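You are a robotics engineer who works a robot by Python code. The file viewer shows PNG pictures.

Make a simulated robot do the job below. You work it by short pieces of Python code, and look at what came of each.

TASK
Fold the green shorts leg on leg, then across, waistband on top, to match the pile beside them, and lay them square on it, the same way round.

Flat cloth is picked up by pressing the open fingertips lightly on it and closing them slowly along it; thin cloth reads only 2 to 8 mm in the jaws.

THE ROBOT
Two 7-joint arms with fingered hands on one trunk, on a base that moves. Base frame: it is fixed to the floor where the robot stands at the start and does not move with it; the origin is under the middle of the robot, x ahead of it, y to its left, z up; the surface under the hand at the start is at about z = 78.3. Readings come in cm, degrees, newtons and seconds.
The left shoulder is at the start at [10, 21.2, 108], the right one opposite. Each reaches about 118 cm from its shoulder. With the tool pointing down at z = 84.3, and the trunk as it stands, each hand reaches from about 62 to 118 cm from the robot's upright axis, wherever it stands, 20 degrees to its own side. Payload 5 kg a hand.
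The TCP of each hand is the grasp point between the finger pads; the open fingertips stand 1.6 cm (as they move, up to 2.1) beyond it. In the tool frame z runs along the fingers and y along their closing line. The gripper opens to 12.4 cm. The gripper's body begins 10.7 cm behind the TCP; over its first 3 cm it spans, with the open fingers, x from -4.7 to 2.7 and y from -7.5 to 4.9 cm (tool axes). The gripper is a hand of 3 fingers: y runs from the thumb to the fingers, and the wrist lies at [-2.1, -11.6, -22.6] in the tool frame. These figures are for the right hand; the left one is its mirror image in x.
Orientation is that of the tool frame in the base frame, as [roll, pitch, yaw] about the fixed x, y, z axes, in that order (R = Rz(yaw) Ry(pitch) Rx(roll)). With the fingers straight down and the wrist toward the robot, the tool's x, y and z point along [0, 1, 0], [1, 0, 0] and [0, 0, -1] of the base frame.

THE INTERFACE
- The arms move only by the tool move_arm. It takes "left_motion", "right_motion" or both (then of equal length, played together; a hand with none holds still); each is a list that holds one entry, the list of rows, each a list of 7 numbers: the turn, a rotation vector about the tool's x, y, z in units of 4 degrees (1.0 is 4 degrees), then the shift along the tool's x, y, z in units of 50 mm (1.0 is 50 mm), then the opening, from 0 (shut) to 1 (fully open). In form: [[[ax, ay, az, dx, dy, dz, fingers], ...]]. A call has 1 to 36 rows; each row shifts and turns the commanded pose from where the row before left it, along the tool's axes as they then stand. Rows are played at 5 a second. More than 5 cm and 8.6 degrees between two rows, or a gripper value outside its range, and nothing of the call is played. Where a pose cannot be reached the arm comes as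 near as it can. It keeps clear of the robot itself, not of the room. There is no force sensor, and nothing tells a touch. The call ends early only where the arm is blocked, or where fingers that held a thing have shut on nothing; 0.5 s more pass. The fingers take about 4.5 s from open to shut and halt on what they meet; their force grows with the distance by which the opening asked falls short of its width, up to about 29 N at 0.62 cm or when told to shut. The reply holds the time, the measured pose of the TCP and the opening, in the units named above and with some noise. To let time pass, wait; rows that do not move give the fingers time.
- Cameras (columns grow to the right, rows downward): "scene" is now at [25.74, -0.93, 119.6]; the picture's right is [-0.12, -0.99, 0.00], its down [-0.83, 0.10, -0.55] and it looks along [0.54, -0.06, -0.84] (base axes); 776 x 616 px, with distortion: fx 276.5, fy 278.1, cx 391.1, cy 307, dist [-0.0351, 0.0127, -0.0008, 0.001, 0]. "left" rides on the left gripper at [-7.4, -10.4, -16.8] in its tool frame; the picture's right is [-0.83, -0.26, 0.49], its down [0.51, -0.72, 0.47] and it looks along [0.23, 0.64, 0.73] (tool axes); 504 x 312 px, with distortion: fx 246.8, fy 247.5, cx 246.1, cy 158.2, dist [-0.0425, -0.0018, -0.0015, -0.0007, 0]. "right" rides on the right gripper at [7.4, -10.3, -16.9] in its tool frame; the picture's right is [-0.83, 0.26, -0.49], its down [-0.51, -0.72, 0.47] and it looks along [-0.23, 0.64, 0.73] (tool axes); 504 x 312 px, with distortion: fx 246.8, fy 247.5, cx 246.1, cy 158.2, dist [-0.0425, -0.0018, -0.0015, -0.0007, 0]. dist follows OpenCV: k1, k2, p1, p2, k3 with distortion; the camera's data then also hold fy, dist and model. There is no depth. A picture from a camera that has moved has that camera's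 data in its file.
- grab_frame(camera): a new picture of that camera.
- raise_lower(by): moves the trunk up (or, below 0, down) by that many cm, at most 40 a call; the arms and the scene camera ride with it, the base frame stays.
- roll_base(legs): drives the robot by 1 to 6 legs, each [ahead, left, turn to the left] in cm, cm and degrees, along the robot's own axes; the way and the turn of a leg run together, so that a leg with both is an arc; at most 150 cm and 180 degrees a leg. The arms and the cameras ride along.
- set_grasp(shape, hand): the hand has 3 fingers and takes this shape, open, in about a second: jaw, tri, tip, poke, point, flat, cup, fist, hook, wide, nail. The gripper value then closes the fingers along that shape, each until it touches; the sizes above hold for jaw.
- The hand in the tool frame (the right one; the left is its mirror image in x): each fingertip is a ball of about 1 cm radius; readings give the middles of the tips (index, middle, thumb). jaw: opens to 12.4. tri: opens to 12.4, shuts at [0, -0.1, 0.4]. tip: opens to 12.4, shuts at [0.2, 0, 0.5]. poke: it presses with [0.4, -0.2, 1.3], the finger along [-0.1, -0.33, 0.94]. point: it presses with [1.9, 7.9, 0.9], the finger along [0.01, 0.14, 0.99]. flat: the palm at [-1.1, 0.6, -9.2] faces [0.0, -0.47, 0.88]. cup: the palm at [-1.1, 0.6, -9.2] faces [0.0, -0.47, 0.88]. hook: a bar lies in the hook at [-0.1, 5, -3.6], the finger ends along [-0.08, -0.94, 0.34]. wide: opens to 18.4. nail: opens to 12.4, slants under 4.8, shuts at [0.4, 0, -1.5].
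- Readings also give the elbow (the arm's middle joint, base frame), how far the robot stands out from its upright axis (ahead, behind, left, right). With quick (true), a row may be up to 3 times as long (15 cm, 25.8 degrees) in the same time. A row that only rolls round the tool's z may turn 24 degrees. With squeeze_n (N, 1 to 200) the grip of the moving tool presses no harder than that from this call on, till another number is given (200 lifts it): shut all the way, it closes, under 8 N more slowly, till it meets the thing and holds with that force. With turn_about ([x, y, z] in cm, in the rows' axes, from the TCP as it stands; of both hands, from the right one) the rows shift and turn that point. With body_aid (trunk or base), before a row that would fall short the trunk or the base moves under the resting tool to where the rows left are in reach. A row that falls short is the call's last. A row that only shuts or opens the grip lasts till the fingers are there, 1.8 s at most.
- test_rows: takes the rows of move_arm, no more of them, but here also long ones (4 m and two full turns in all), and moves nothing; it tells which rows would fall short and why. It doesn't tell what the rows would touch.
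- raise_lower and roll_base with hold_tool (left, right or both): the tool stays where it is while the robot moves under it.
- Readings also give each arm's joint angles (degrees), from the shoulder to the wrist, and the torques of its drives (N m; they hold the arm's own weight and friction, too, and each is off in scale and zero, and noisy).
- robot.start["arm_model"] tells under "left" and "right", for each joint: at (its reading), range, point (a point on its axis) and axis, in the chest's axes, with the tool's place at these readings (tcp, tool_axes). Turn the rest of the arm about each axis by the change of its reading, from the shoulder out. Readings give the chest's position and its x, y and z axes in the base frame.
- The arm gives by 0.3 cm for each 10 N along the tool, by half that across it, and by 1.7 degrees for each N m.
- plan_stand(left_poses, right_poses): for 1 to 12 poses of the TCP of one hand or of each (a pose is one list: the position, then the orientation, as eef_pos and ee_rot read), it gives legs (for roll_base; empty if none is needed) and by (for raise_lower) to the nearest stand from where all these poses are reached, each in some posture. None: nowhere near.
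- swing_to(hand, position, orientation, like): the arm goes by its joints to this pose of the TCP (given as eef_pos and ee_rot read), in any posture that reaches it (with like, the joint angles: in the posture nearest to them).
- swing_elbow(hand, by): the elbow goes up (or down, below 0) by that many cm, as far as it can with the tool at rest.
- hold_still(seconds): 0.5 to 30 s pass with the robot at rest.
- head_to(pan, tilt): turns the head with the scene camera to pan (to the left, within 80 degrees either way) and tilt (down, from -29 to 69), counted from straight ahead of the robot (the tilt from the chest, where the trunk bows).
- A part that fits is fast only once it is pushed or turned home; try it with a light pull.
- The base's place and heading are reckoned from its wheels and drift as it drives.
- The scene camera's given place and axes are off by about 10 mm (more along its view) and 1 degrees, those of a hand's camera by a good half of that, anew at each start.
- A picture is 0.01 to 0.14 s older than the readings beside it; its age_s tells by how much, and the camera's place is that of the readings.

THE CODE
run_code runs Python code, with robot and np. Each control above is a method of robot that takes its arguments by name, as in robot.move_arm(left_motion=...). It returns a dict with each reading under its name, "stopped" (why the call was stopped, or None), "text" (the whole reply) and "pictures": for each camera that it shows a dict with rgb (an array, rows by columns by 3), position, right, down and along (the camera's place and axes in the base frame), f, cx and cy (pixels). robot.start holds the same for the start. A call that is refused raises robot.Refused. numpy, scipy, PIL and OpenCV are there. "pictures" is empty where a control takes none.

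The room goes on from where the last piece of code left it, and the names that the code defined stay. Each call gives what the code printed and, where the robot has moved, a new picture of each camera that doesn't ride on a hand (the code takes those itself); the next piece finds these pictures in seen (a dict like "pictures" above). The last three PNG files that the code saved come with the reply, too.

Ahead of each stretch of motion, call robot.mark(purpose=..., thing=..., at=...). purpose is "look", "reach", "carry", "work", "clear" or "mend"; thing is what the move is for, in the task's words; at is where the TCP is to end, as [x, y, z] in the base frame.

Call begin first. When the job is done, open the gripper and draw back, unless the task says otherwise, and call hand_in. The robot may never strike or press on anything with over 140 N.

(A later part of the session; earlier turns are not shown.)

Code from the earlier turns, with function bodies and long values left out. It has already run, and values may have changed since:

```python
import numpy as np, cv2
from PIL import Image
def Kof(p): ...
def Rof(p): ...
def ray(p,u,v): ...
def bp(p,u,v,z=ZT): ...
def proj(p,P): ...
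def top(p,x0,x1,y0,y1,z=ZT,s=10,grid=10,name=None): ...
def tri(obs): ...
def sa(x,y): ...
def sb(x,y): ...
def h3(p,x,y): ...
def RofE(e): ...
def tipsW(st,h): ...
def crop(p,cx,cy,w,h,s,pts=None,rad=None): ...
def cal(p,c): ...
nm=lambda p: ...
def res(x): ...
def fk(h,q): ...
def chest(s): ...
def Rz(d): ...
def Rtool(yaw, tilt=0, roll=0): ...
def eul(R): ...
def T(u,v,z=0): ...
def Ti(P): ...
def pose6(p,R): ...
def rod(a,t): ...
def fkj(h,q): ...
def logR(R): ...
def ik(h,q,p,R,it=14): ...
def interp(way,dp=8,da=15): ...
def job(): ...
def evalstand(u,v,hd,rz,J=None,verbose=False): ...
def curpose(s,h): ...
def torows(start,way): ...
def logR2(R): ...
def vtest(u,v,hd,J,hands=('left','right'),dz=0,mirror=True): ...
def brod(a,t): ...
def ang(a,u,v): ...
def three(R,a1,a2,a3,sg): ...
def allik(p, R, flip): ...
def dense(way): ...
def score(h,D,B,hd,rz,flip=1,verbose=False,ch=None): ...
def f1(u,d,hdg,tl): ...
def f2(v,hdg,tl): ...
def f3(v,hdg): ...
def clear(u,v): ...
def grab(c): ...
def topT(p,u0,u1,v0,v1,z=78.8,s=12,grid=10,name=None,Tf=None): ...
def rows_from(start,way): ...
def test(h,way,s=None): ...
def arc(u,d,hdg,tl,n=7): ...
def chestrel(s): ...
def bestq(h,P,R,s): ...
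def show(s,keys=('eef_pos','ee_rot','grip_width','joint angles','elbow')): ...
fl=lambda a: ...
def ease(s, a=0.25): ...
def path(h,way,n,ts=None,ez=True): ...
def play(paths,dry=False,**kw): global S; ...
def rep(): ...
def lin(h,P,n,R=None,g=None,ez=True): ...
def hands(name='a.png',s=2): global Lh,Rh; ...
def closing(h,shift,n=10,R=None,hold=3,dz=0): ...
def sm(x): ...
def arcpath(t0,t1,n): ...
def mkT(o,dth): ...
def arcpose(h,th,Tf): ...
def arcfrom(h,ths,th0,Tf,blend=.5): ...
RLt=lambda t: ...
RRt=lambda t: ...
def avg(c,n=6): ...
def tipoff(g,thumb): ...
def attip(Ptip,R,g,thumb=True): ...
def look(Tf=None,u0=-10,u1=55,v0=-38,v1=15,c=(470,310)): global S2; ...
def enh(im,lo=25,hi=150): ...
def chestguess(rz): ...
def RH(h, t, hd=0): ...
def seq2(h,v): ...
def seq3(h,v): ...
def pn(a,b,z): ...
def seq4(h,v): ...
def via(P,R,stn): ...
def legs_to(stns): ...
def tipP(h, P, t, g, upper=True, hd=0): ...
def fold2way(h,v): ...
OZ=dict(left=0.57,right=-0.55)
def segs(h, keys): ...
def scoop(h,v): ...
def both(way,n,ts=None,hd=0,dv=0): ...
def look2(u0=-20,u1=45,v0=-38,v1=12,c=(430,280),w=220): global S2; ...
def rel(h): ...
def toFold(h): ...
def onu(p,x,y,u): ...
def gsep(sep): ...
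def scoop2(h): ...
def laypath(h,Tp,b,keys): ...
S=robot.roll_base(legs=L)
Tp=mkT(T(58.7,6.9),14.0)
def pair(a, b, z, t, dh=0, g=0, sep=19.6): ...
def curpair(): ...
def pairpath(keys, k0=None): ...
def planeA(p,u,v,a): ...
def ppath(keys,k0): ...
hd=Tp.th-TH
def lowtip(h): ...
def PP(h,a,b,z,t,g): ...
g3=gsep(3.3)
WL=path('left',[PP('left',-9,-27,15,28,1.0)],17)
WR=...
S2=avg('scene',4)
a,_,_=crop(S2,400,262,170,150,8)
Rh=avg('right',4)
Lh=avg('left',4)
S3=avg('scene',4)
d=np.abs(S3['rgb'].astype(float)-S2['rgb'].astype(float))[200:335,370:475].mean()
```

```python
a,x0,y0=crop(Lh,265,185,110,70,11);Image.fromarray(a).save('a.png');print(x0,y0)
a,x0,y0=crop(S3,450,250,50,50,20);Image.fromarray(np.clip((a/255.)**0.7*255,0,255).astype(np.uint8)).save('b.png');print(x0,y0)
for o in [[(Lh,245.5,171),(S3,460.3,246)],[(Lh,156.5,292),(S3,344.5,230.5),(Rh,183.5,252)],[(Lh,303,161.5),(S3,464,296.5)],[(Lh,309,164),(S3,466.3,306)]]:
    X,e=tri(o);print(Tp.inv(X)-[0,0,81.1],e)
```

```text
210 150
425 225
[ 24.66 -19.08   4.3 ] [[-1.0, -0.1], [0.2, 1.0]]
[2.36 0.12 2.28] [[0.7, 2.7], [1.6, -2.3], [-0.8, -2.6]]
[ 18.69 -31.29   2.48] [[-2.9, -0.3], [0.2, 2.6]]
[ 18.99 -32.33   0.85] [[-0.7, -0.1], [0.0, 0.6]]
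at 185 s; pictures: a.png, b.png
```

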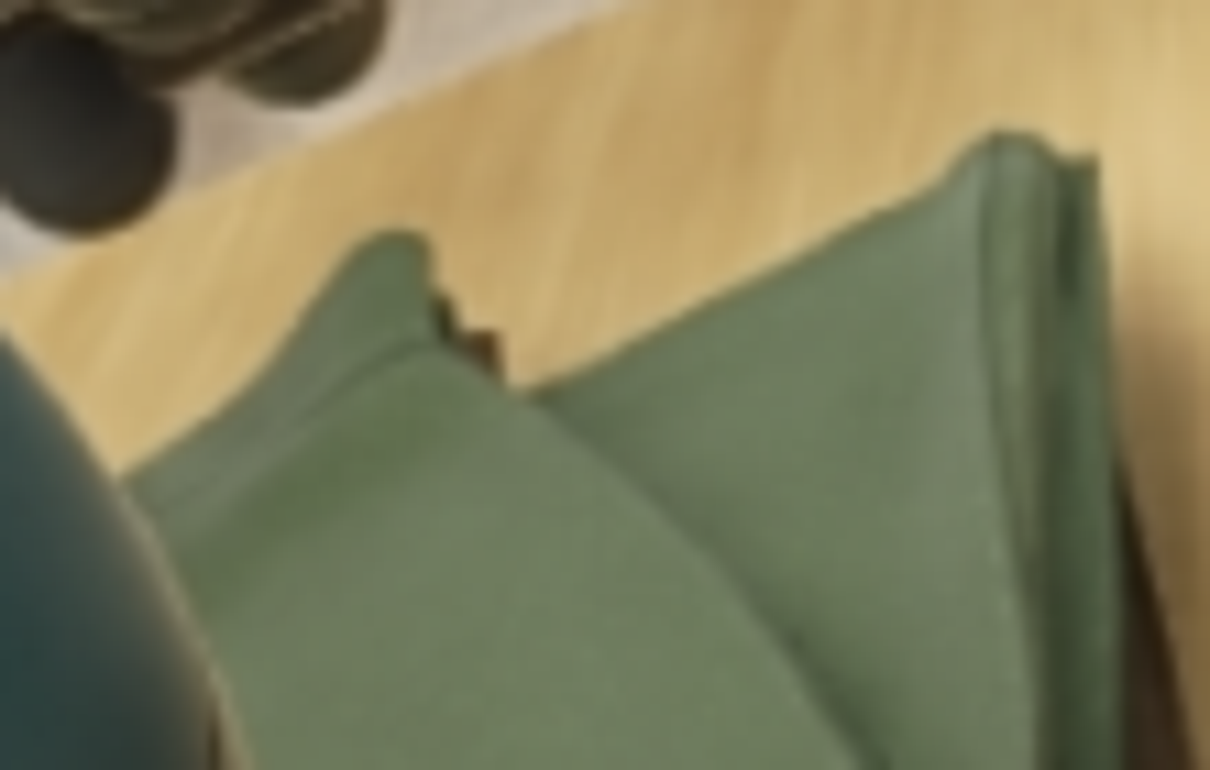

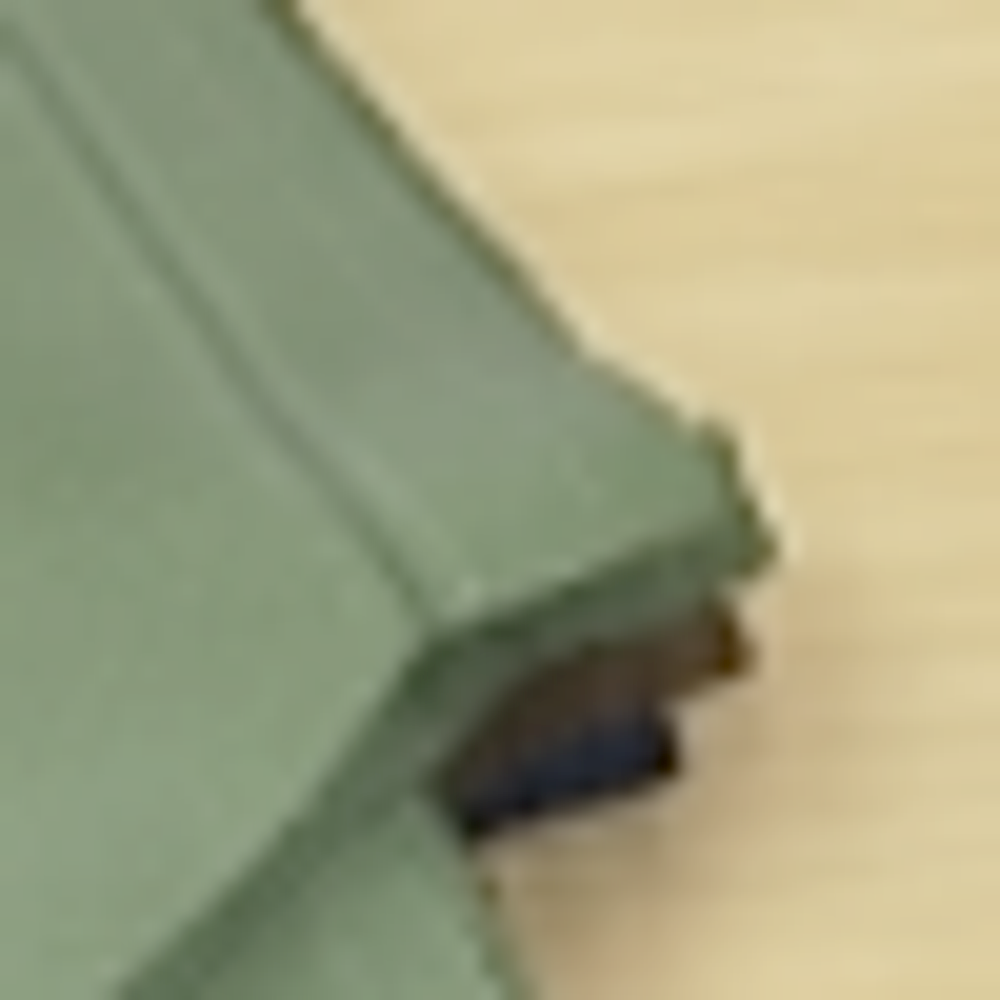

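```python
g6=gsep(6.0)
def TP(a,b,z,t,g): return tipP('right',Tp(a,b,81.1+z+OZ['right']),t,g,upper=True,hd=hd)
WR=segs('right',[(TP(9,-4,18,9,0.75),5),(TP(21.5,-15.8,11,-4,0.42),8),(TP(24.2,-18,6,-8,g6),4),(TP(24.2,-18,2.8,-8,g6),4),(TP(24.2,-18,2.0,-8,g6),3),(TP(24.2,-18,2.0,-8,g6),2)])
WB=[TP(24.2,-18,4.5,-8,g6),TP(24,-17,10,-5,0.5),TP(20,-8,21,6,1.0)]
play({'right':WR+WB},dry=True);play({'right':WR},dry=True)
```

```text
right 29 max step cm 15.12 deg 11.00
every row is in reach
right 26 max step cm 2.83 deg 1.63
every row is in reach
at 187 s; pictures: scene
```

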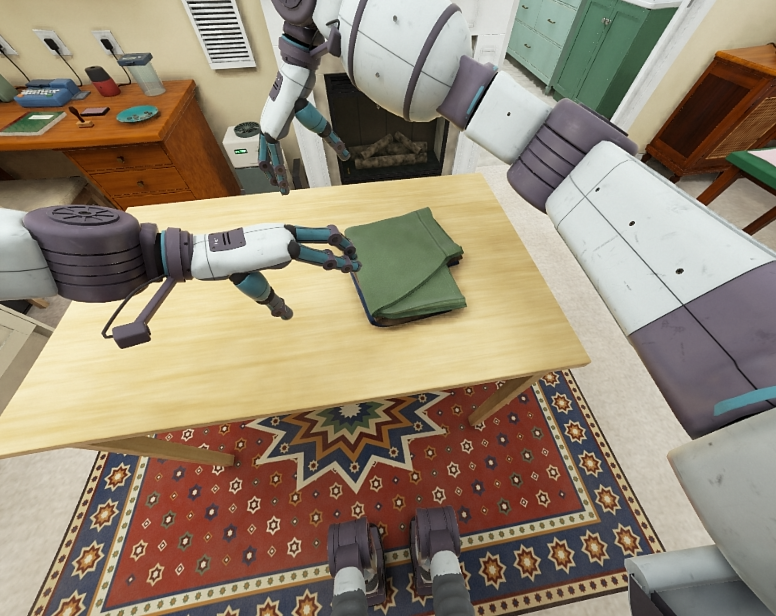

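```python
robot.mark(purpose='work',thing='pat the waistband of the green shorts flat',at=[float(x) for x in WR[-1][0]])
play({'right':WR})
hands();S2=avg('scene',2)
a,_,_=crop(S2,420,250,170,160,7);Image.fromarray(a).save('c.png')
```

```text
t 193.0 stopped None
left T [ 56.48 -21.46] z 96.67 err [-0.01  0.02  0.  ] [-0.23 -0.16 -0.04] w 11.83 tips [[-0.87, 7.15, 0.35], [1.62, 7.25, 0.54], [0.0, -7.32, 0.23]] 
    q [159.7, 63.0, -146.6, 138.2, 7.6, 6.2, 75.3] tq [23.59, -15.05, 13.46, -0.47, 0.28, 0.48, 0.34] el [34.11, -32.1, 130.81]
right T [83.71 -5.36] z 83.72 err [0.02 0.05 0.34] [ 0.1  -0.53 -0.14] w 4.06 tips [[0.9, 2.88, 0.45], [-1.53, 2.96, 0.42], [-0.05, -2.97, 0.27]] 
    q [81.5, 49.8, -50.7, 95.7, 107.9, -82.5, -69.5] tq [24.16, 13.9, 7.96, 7.27, 1.3, 0.26, -0.2] el [143.21, -79.49, 99.21]
at 193 s; pictures: scene, a.png, c.png
```

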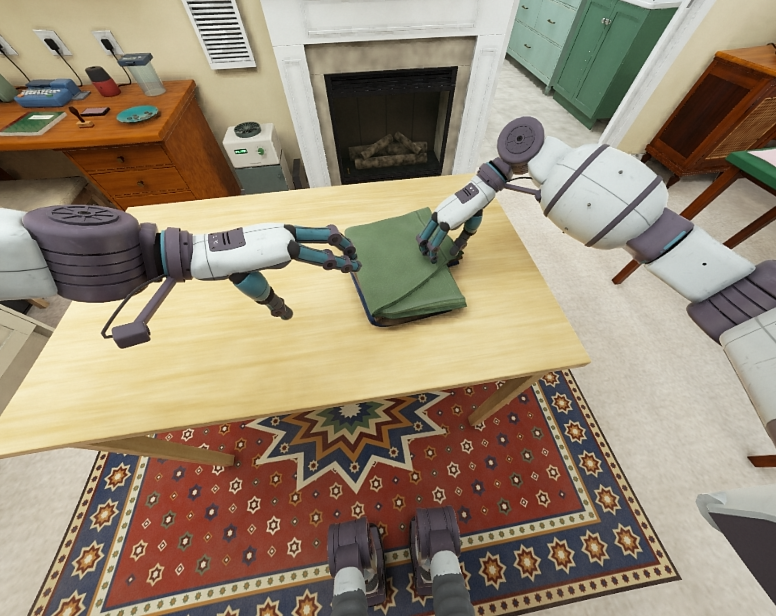

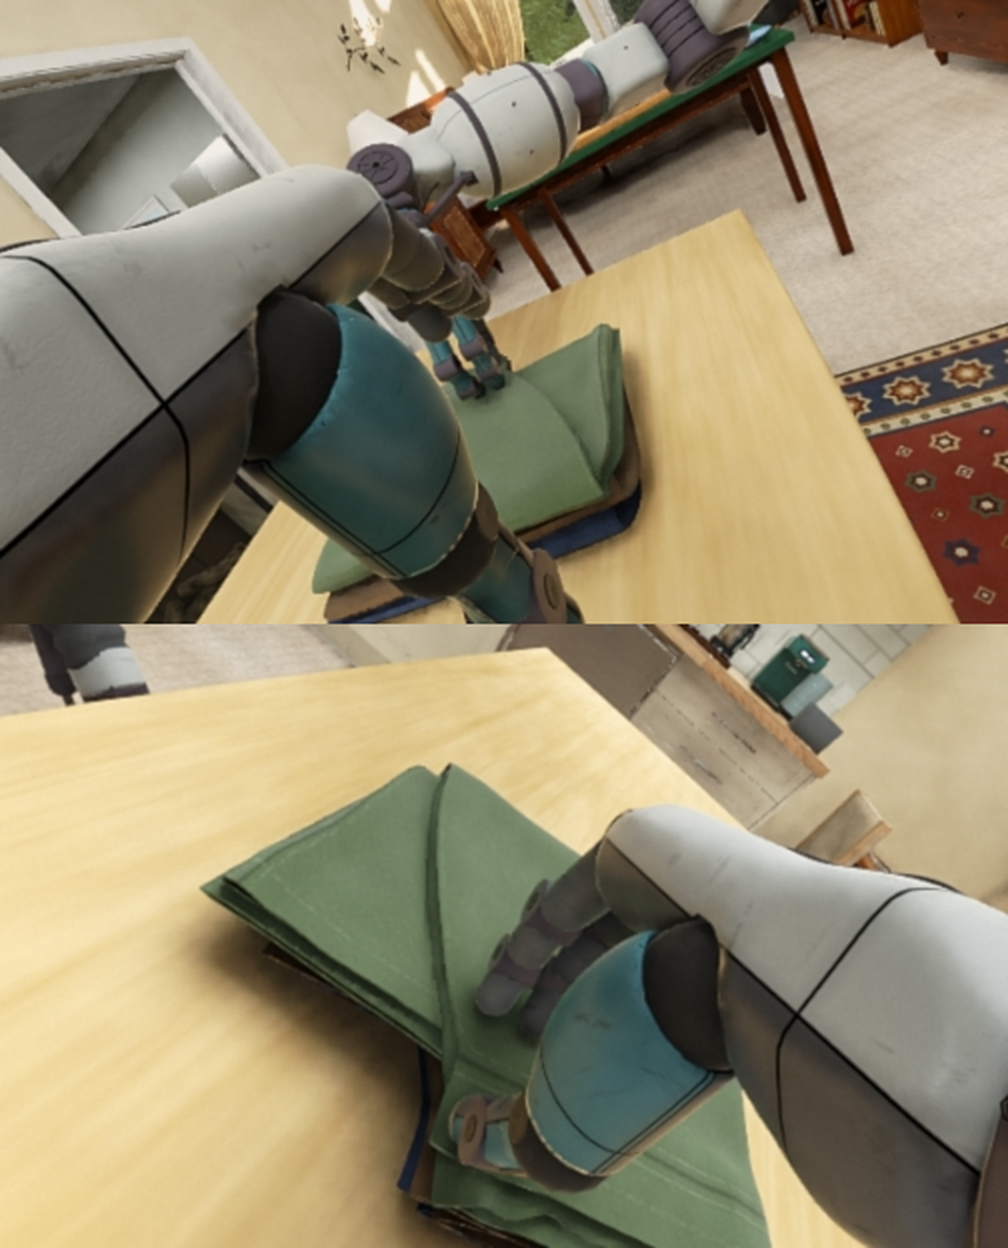

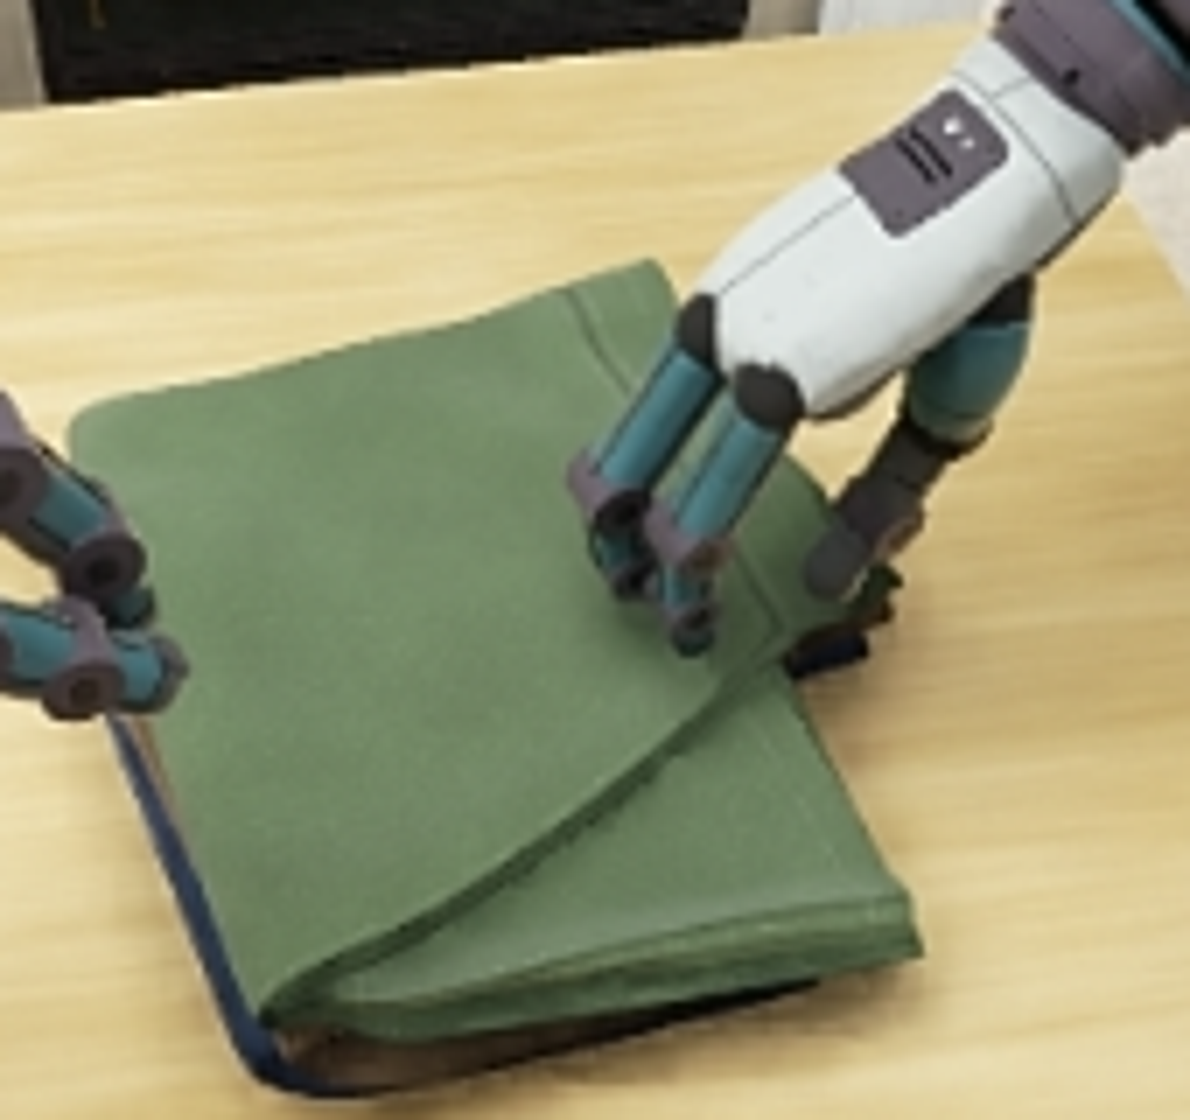

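```python
WR=segs('right',[(TP(24.2,-18,4.2,-8,g6),3),(TP(24.5,-17.5,9.5,-6,0.5),4),(TP(27,-15,20,0,0.9),9),(TP(28,-14.5,23,2,1.0),7)])
play({'right':WR},dry=True)
robot.mark(purpose='clear',thing='green shorts on the pile',at=[float(x) for x in WR[-1][0]])
play({'right':WR})
hands();S2=avg('scene',4)
a,_,_=crop(S2,405,262,170,150,8);Image.fromarray(a).save('c.png')
topT(S2,-8,34,-38,8,z=82.6,s=22,grid=5,name='b.png',Tf=Tp)
```

```text
right 23 max step cm 1.50 deg 0.67
every row is in reach
t 198.0 stopped None
left T [ 56.5  -21.43] z 96.66 err [ 0.02  0.04 -0.01] [-0.23 -0.16 -0.04] w 11.83 tips [[-0.87, 7.15, 0.35], [1.62, 7.25, 0.54], [0.0, -7.32, 0.23]] 
    q [159.8, 62.9, -146.7, 138.3, 7.6, 6.2, 75.4] tq [22.45, -13.99, 13.39, -0.94, 0.14, 0.53, 0.3] el [34.11, -32.1, 130.81]
right T [82.41 -2.07] z 103.69 err [ 0.01  0.06 -0.03] [ 0.08 -0.12 -0.04] w 11.59 tips [[0.9, 6.98, 0.37], [-1.68, 7.03, 0.52], [-0.02, -7.23, 0.16]] 
    q [101.7, 44.7, -51.5, 94.7, 108.0, -96.4, -54.5] tq [30.92, 6.59, 9.21, 4.59, 1.85, 0.89, -0.03] el [144.0, -71.2, 108.6]
at 201 s; pictures: scene, a.png, c.png, b.png
```

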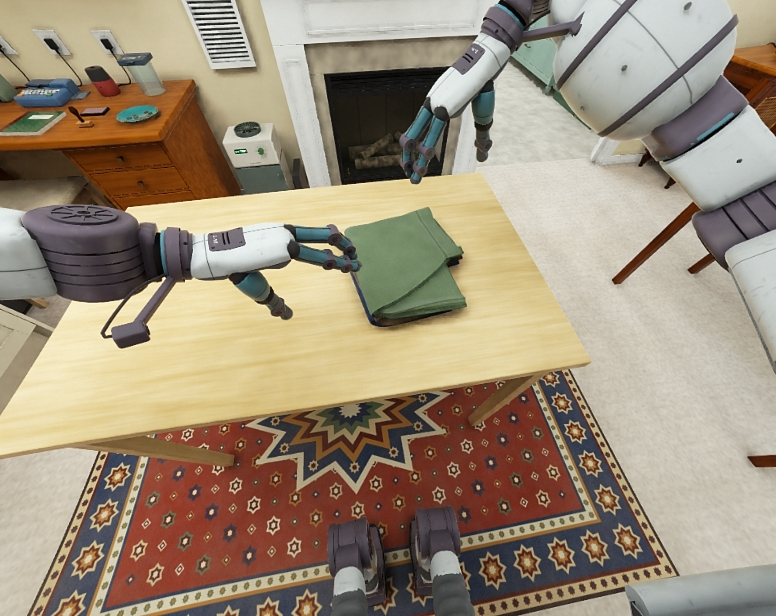

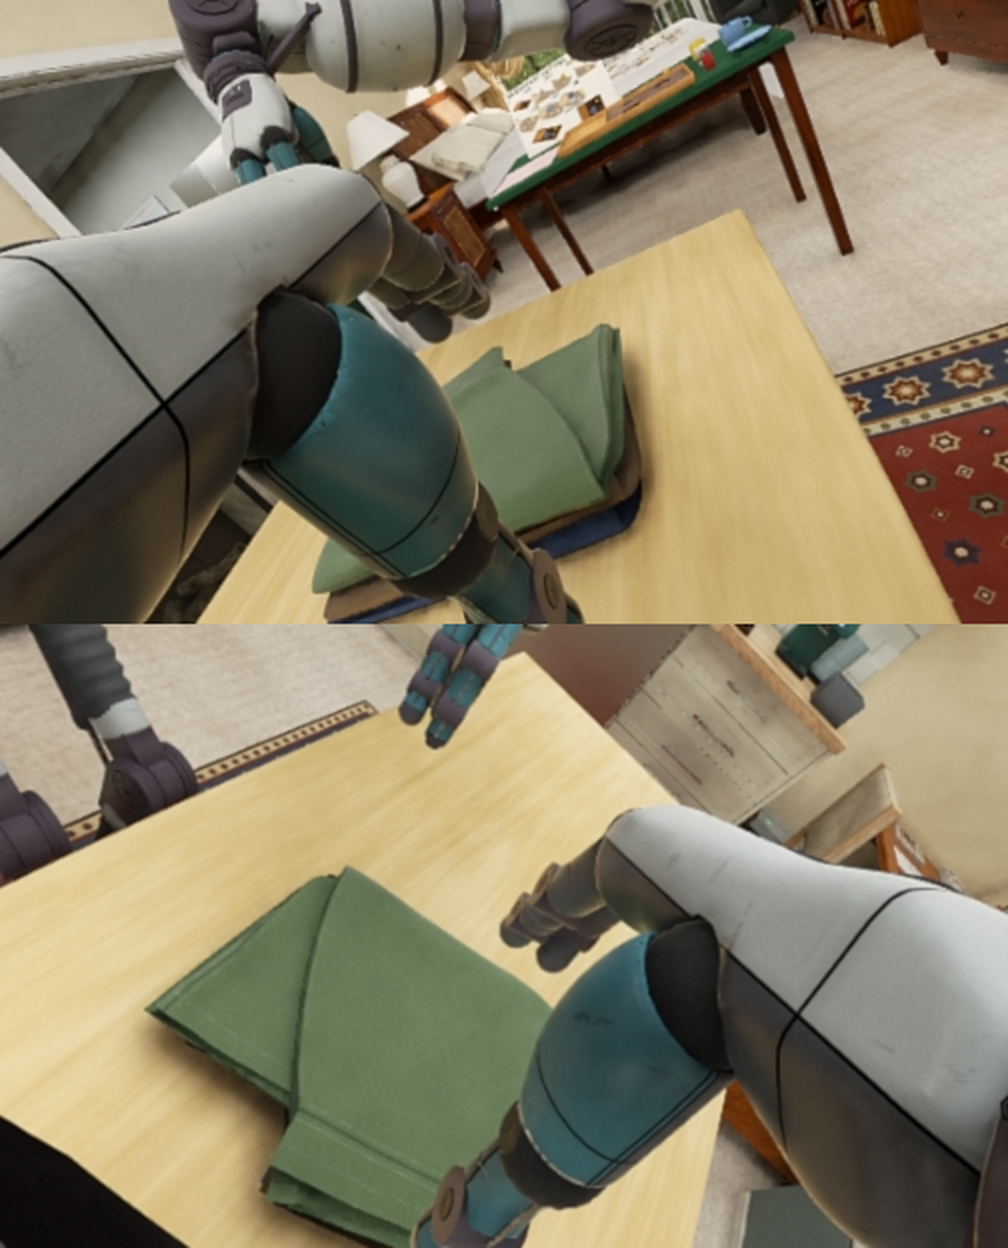

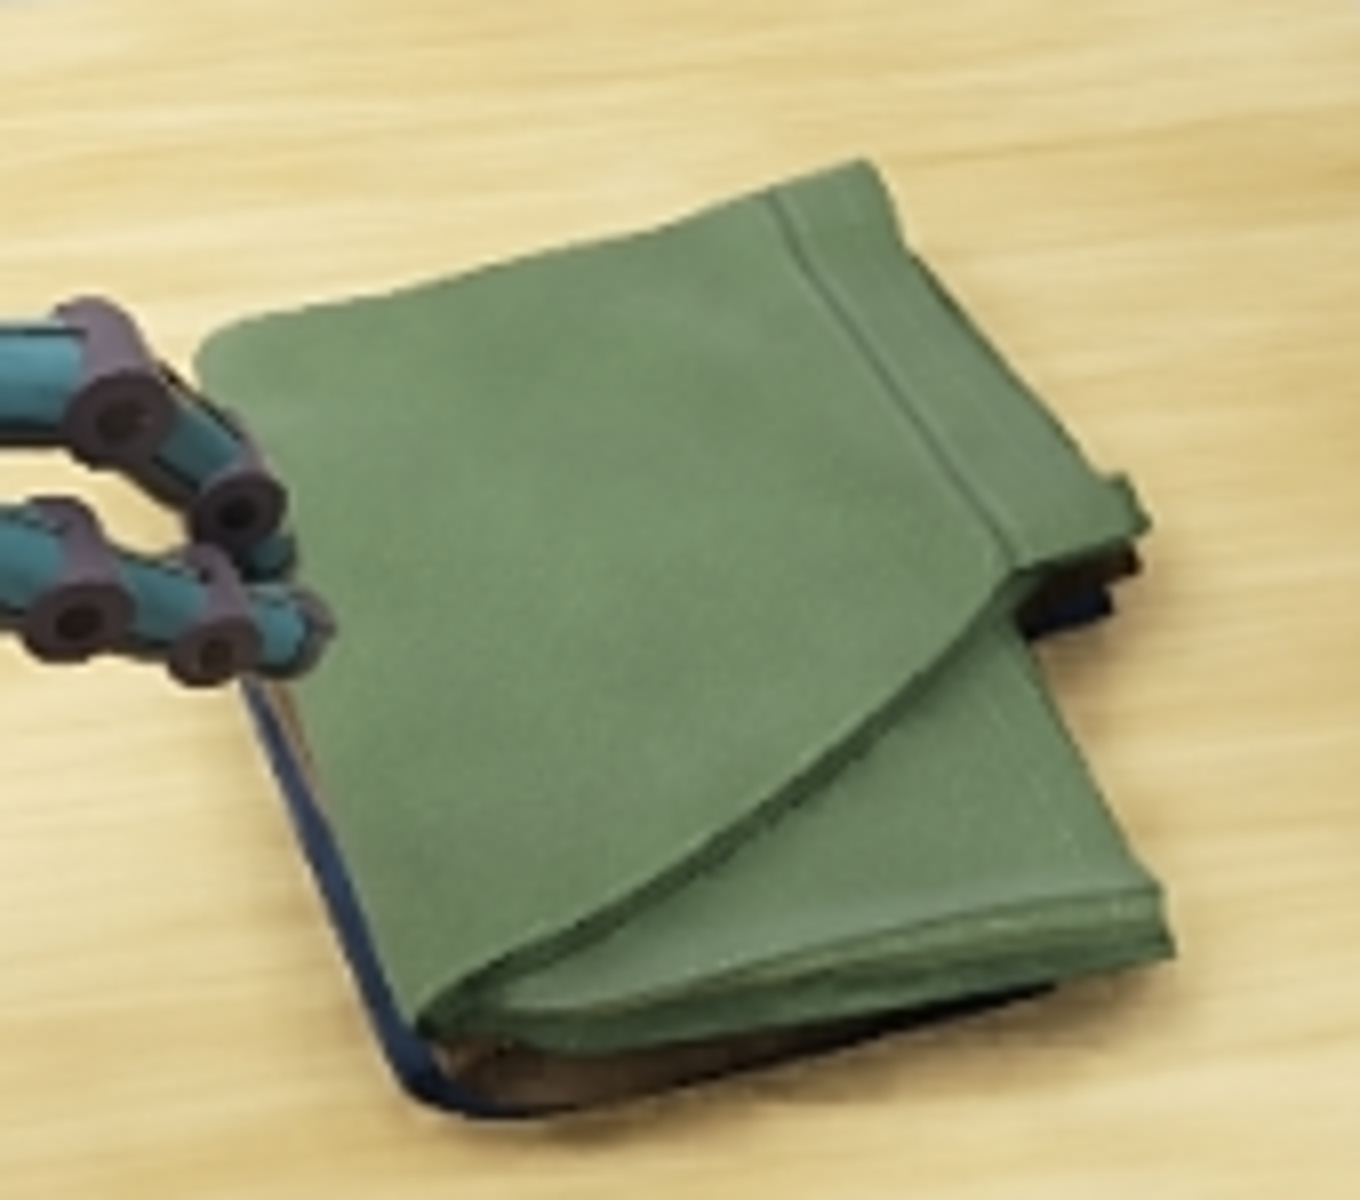

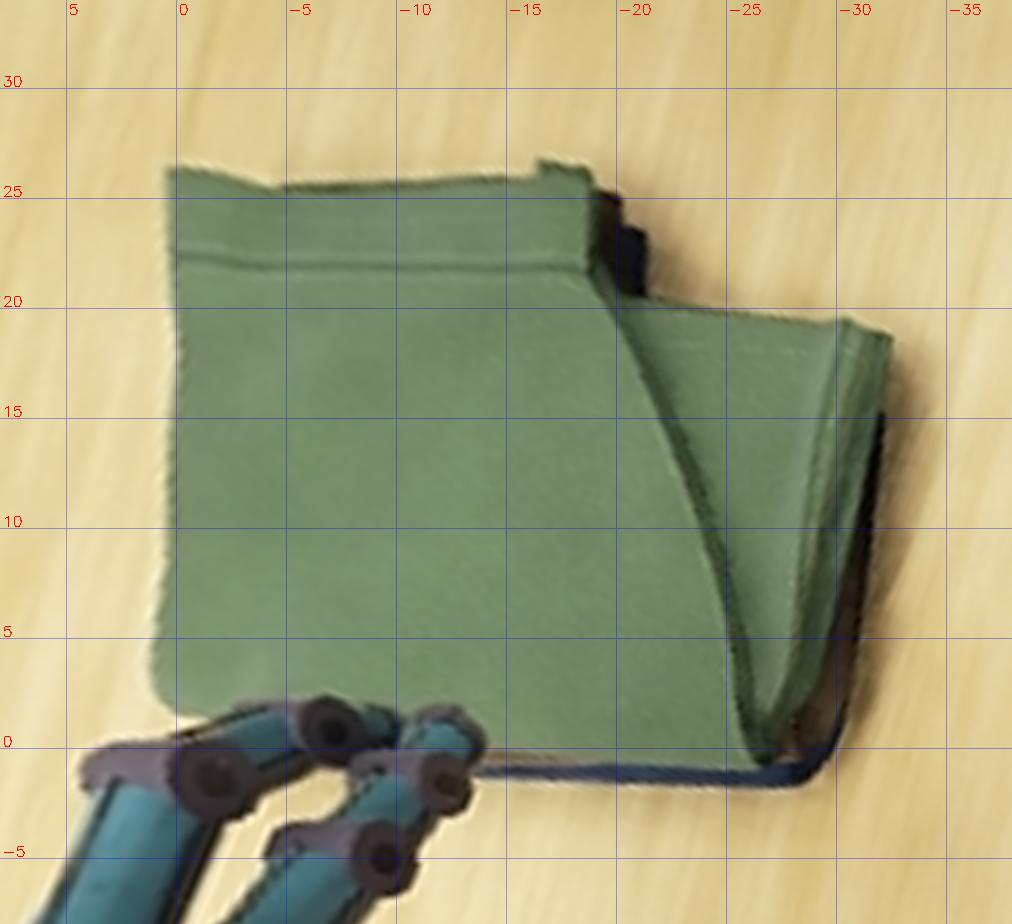

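Request:
hand_in()

```text
Handed in.
```

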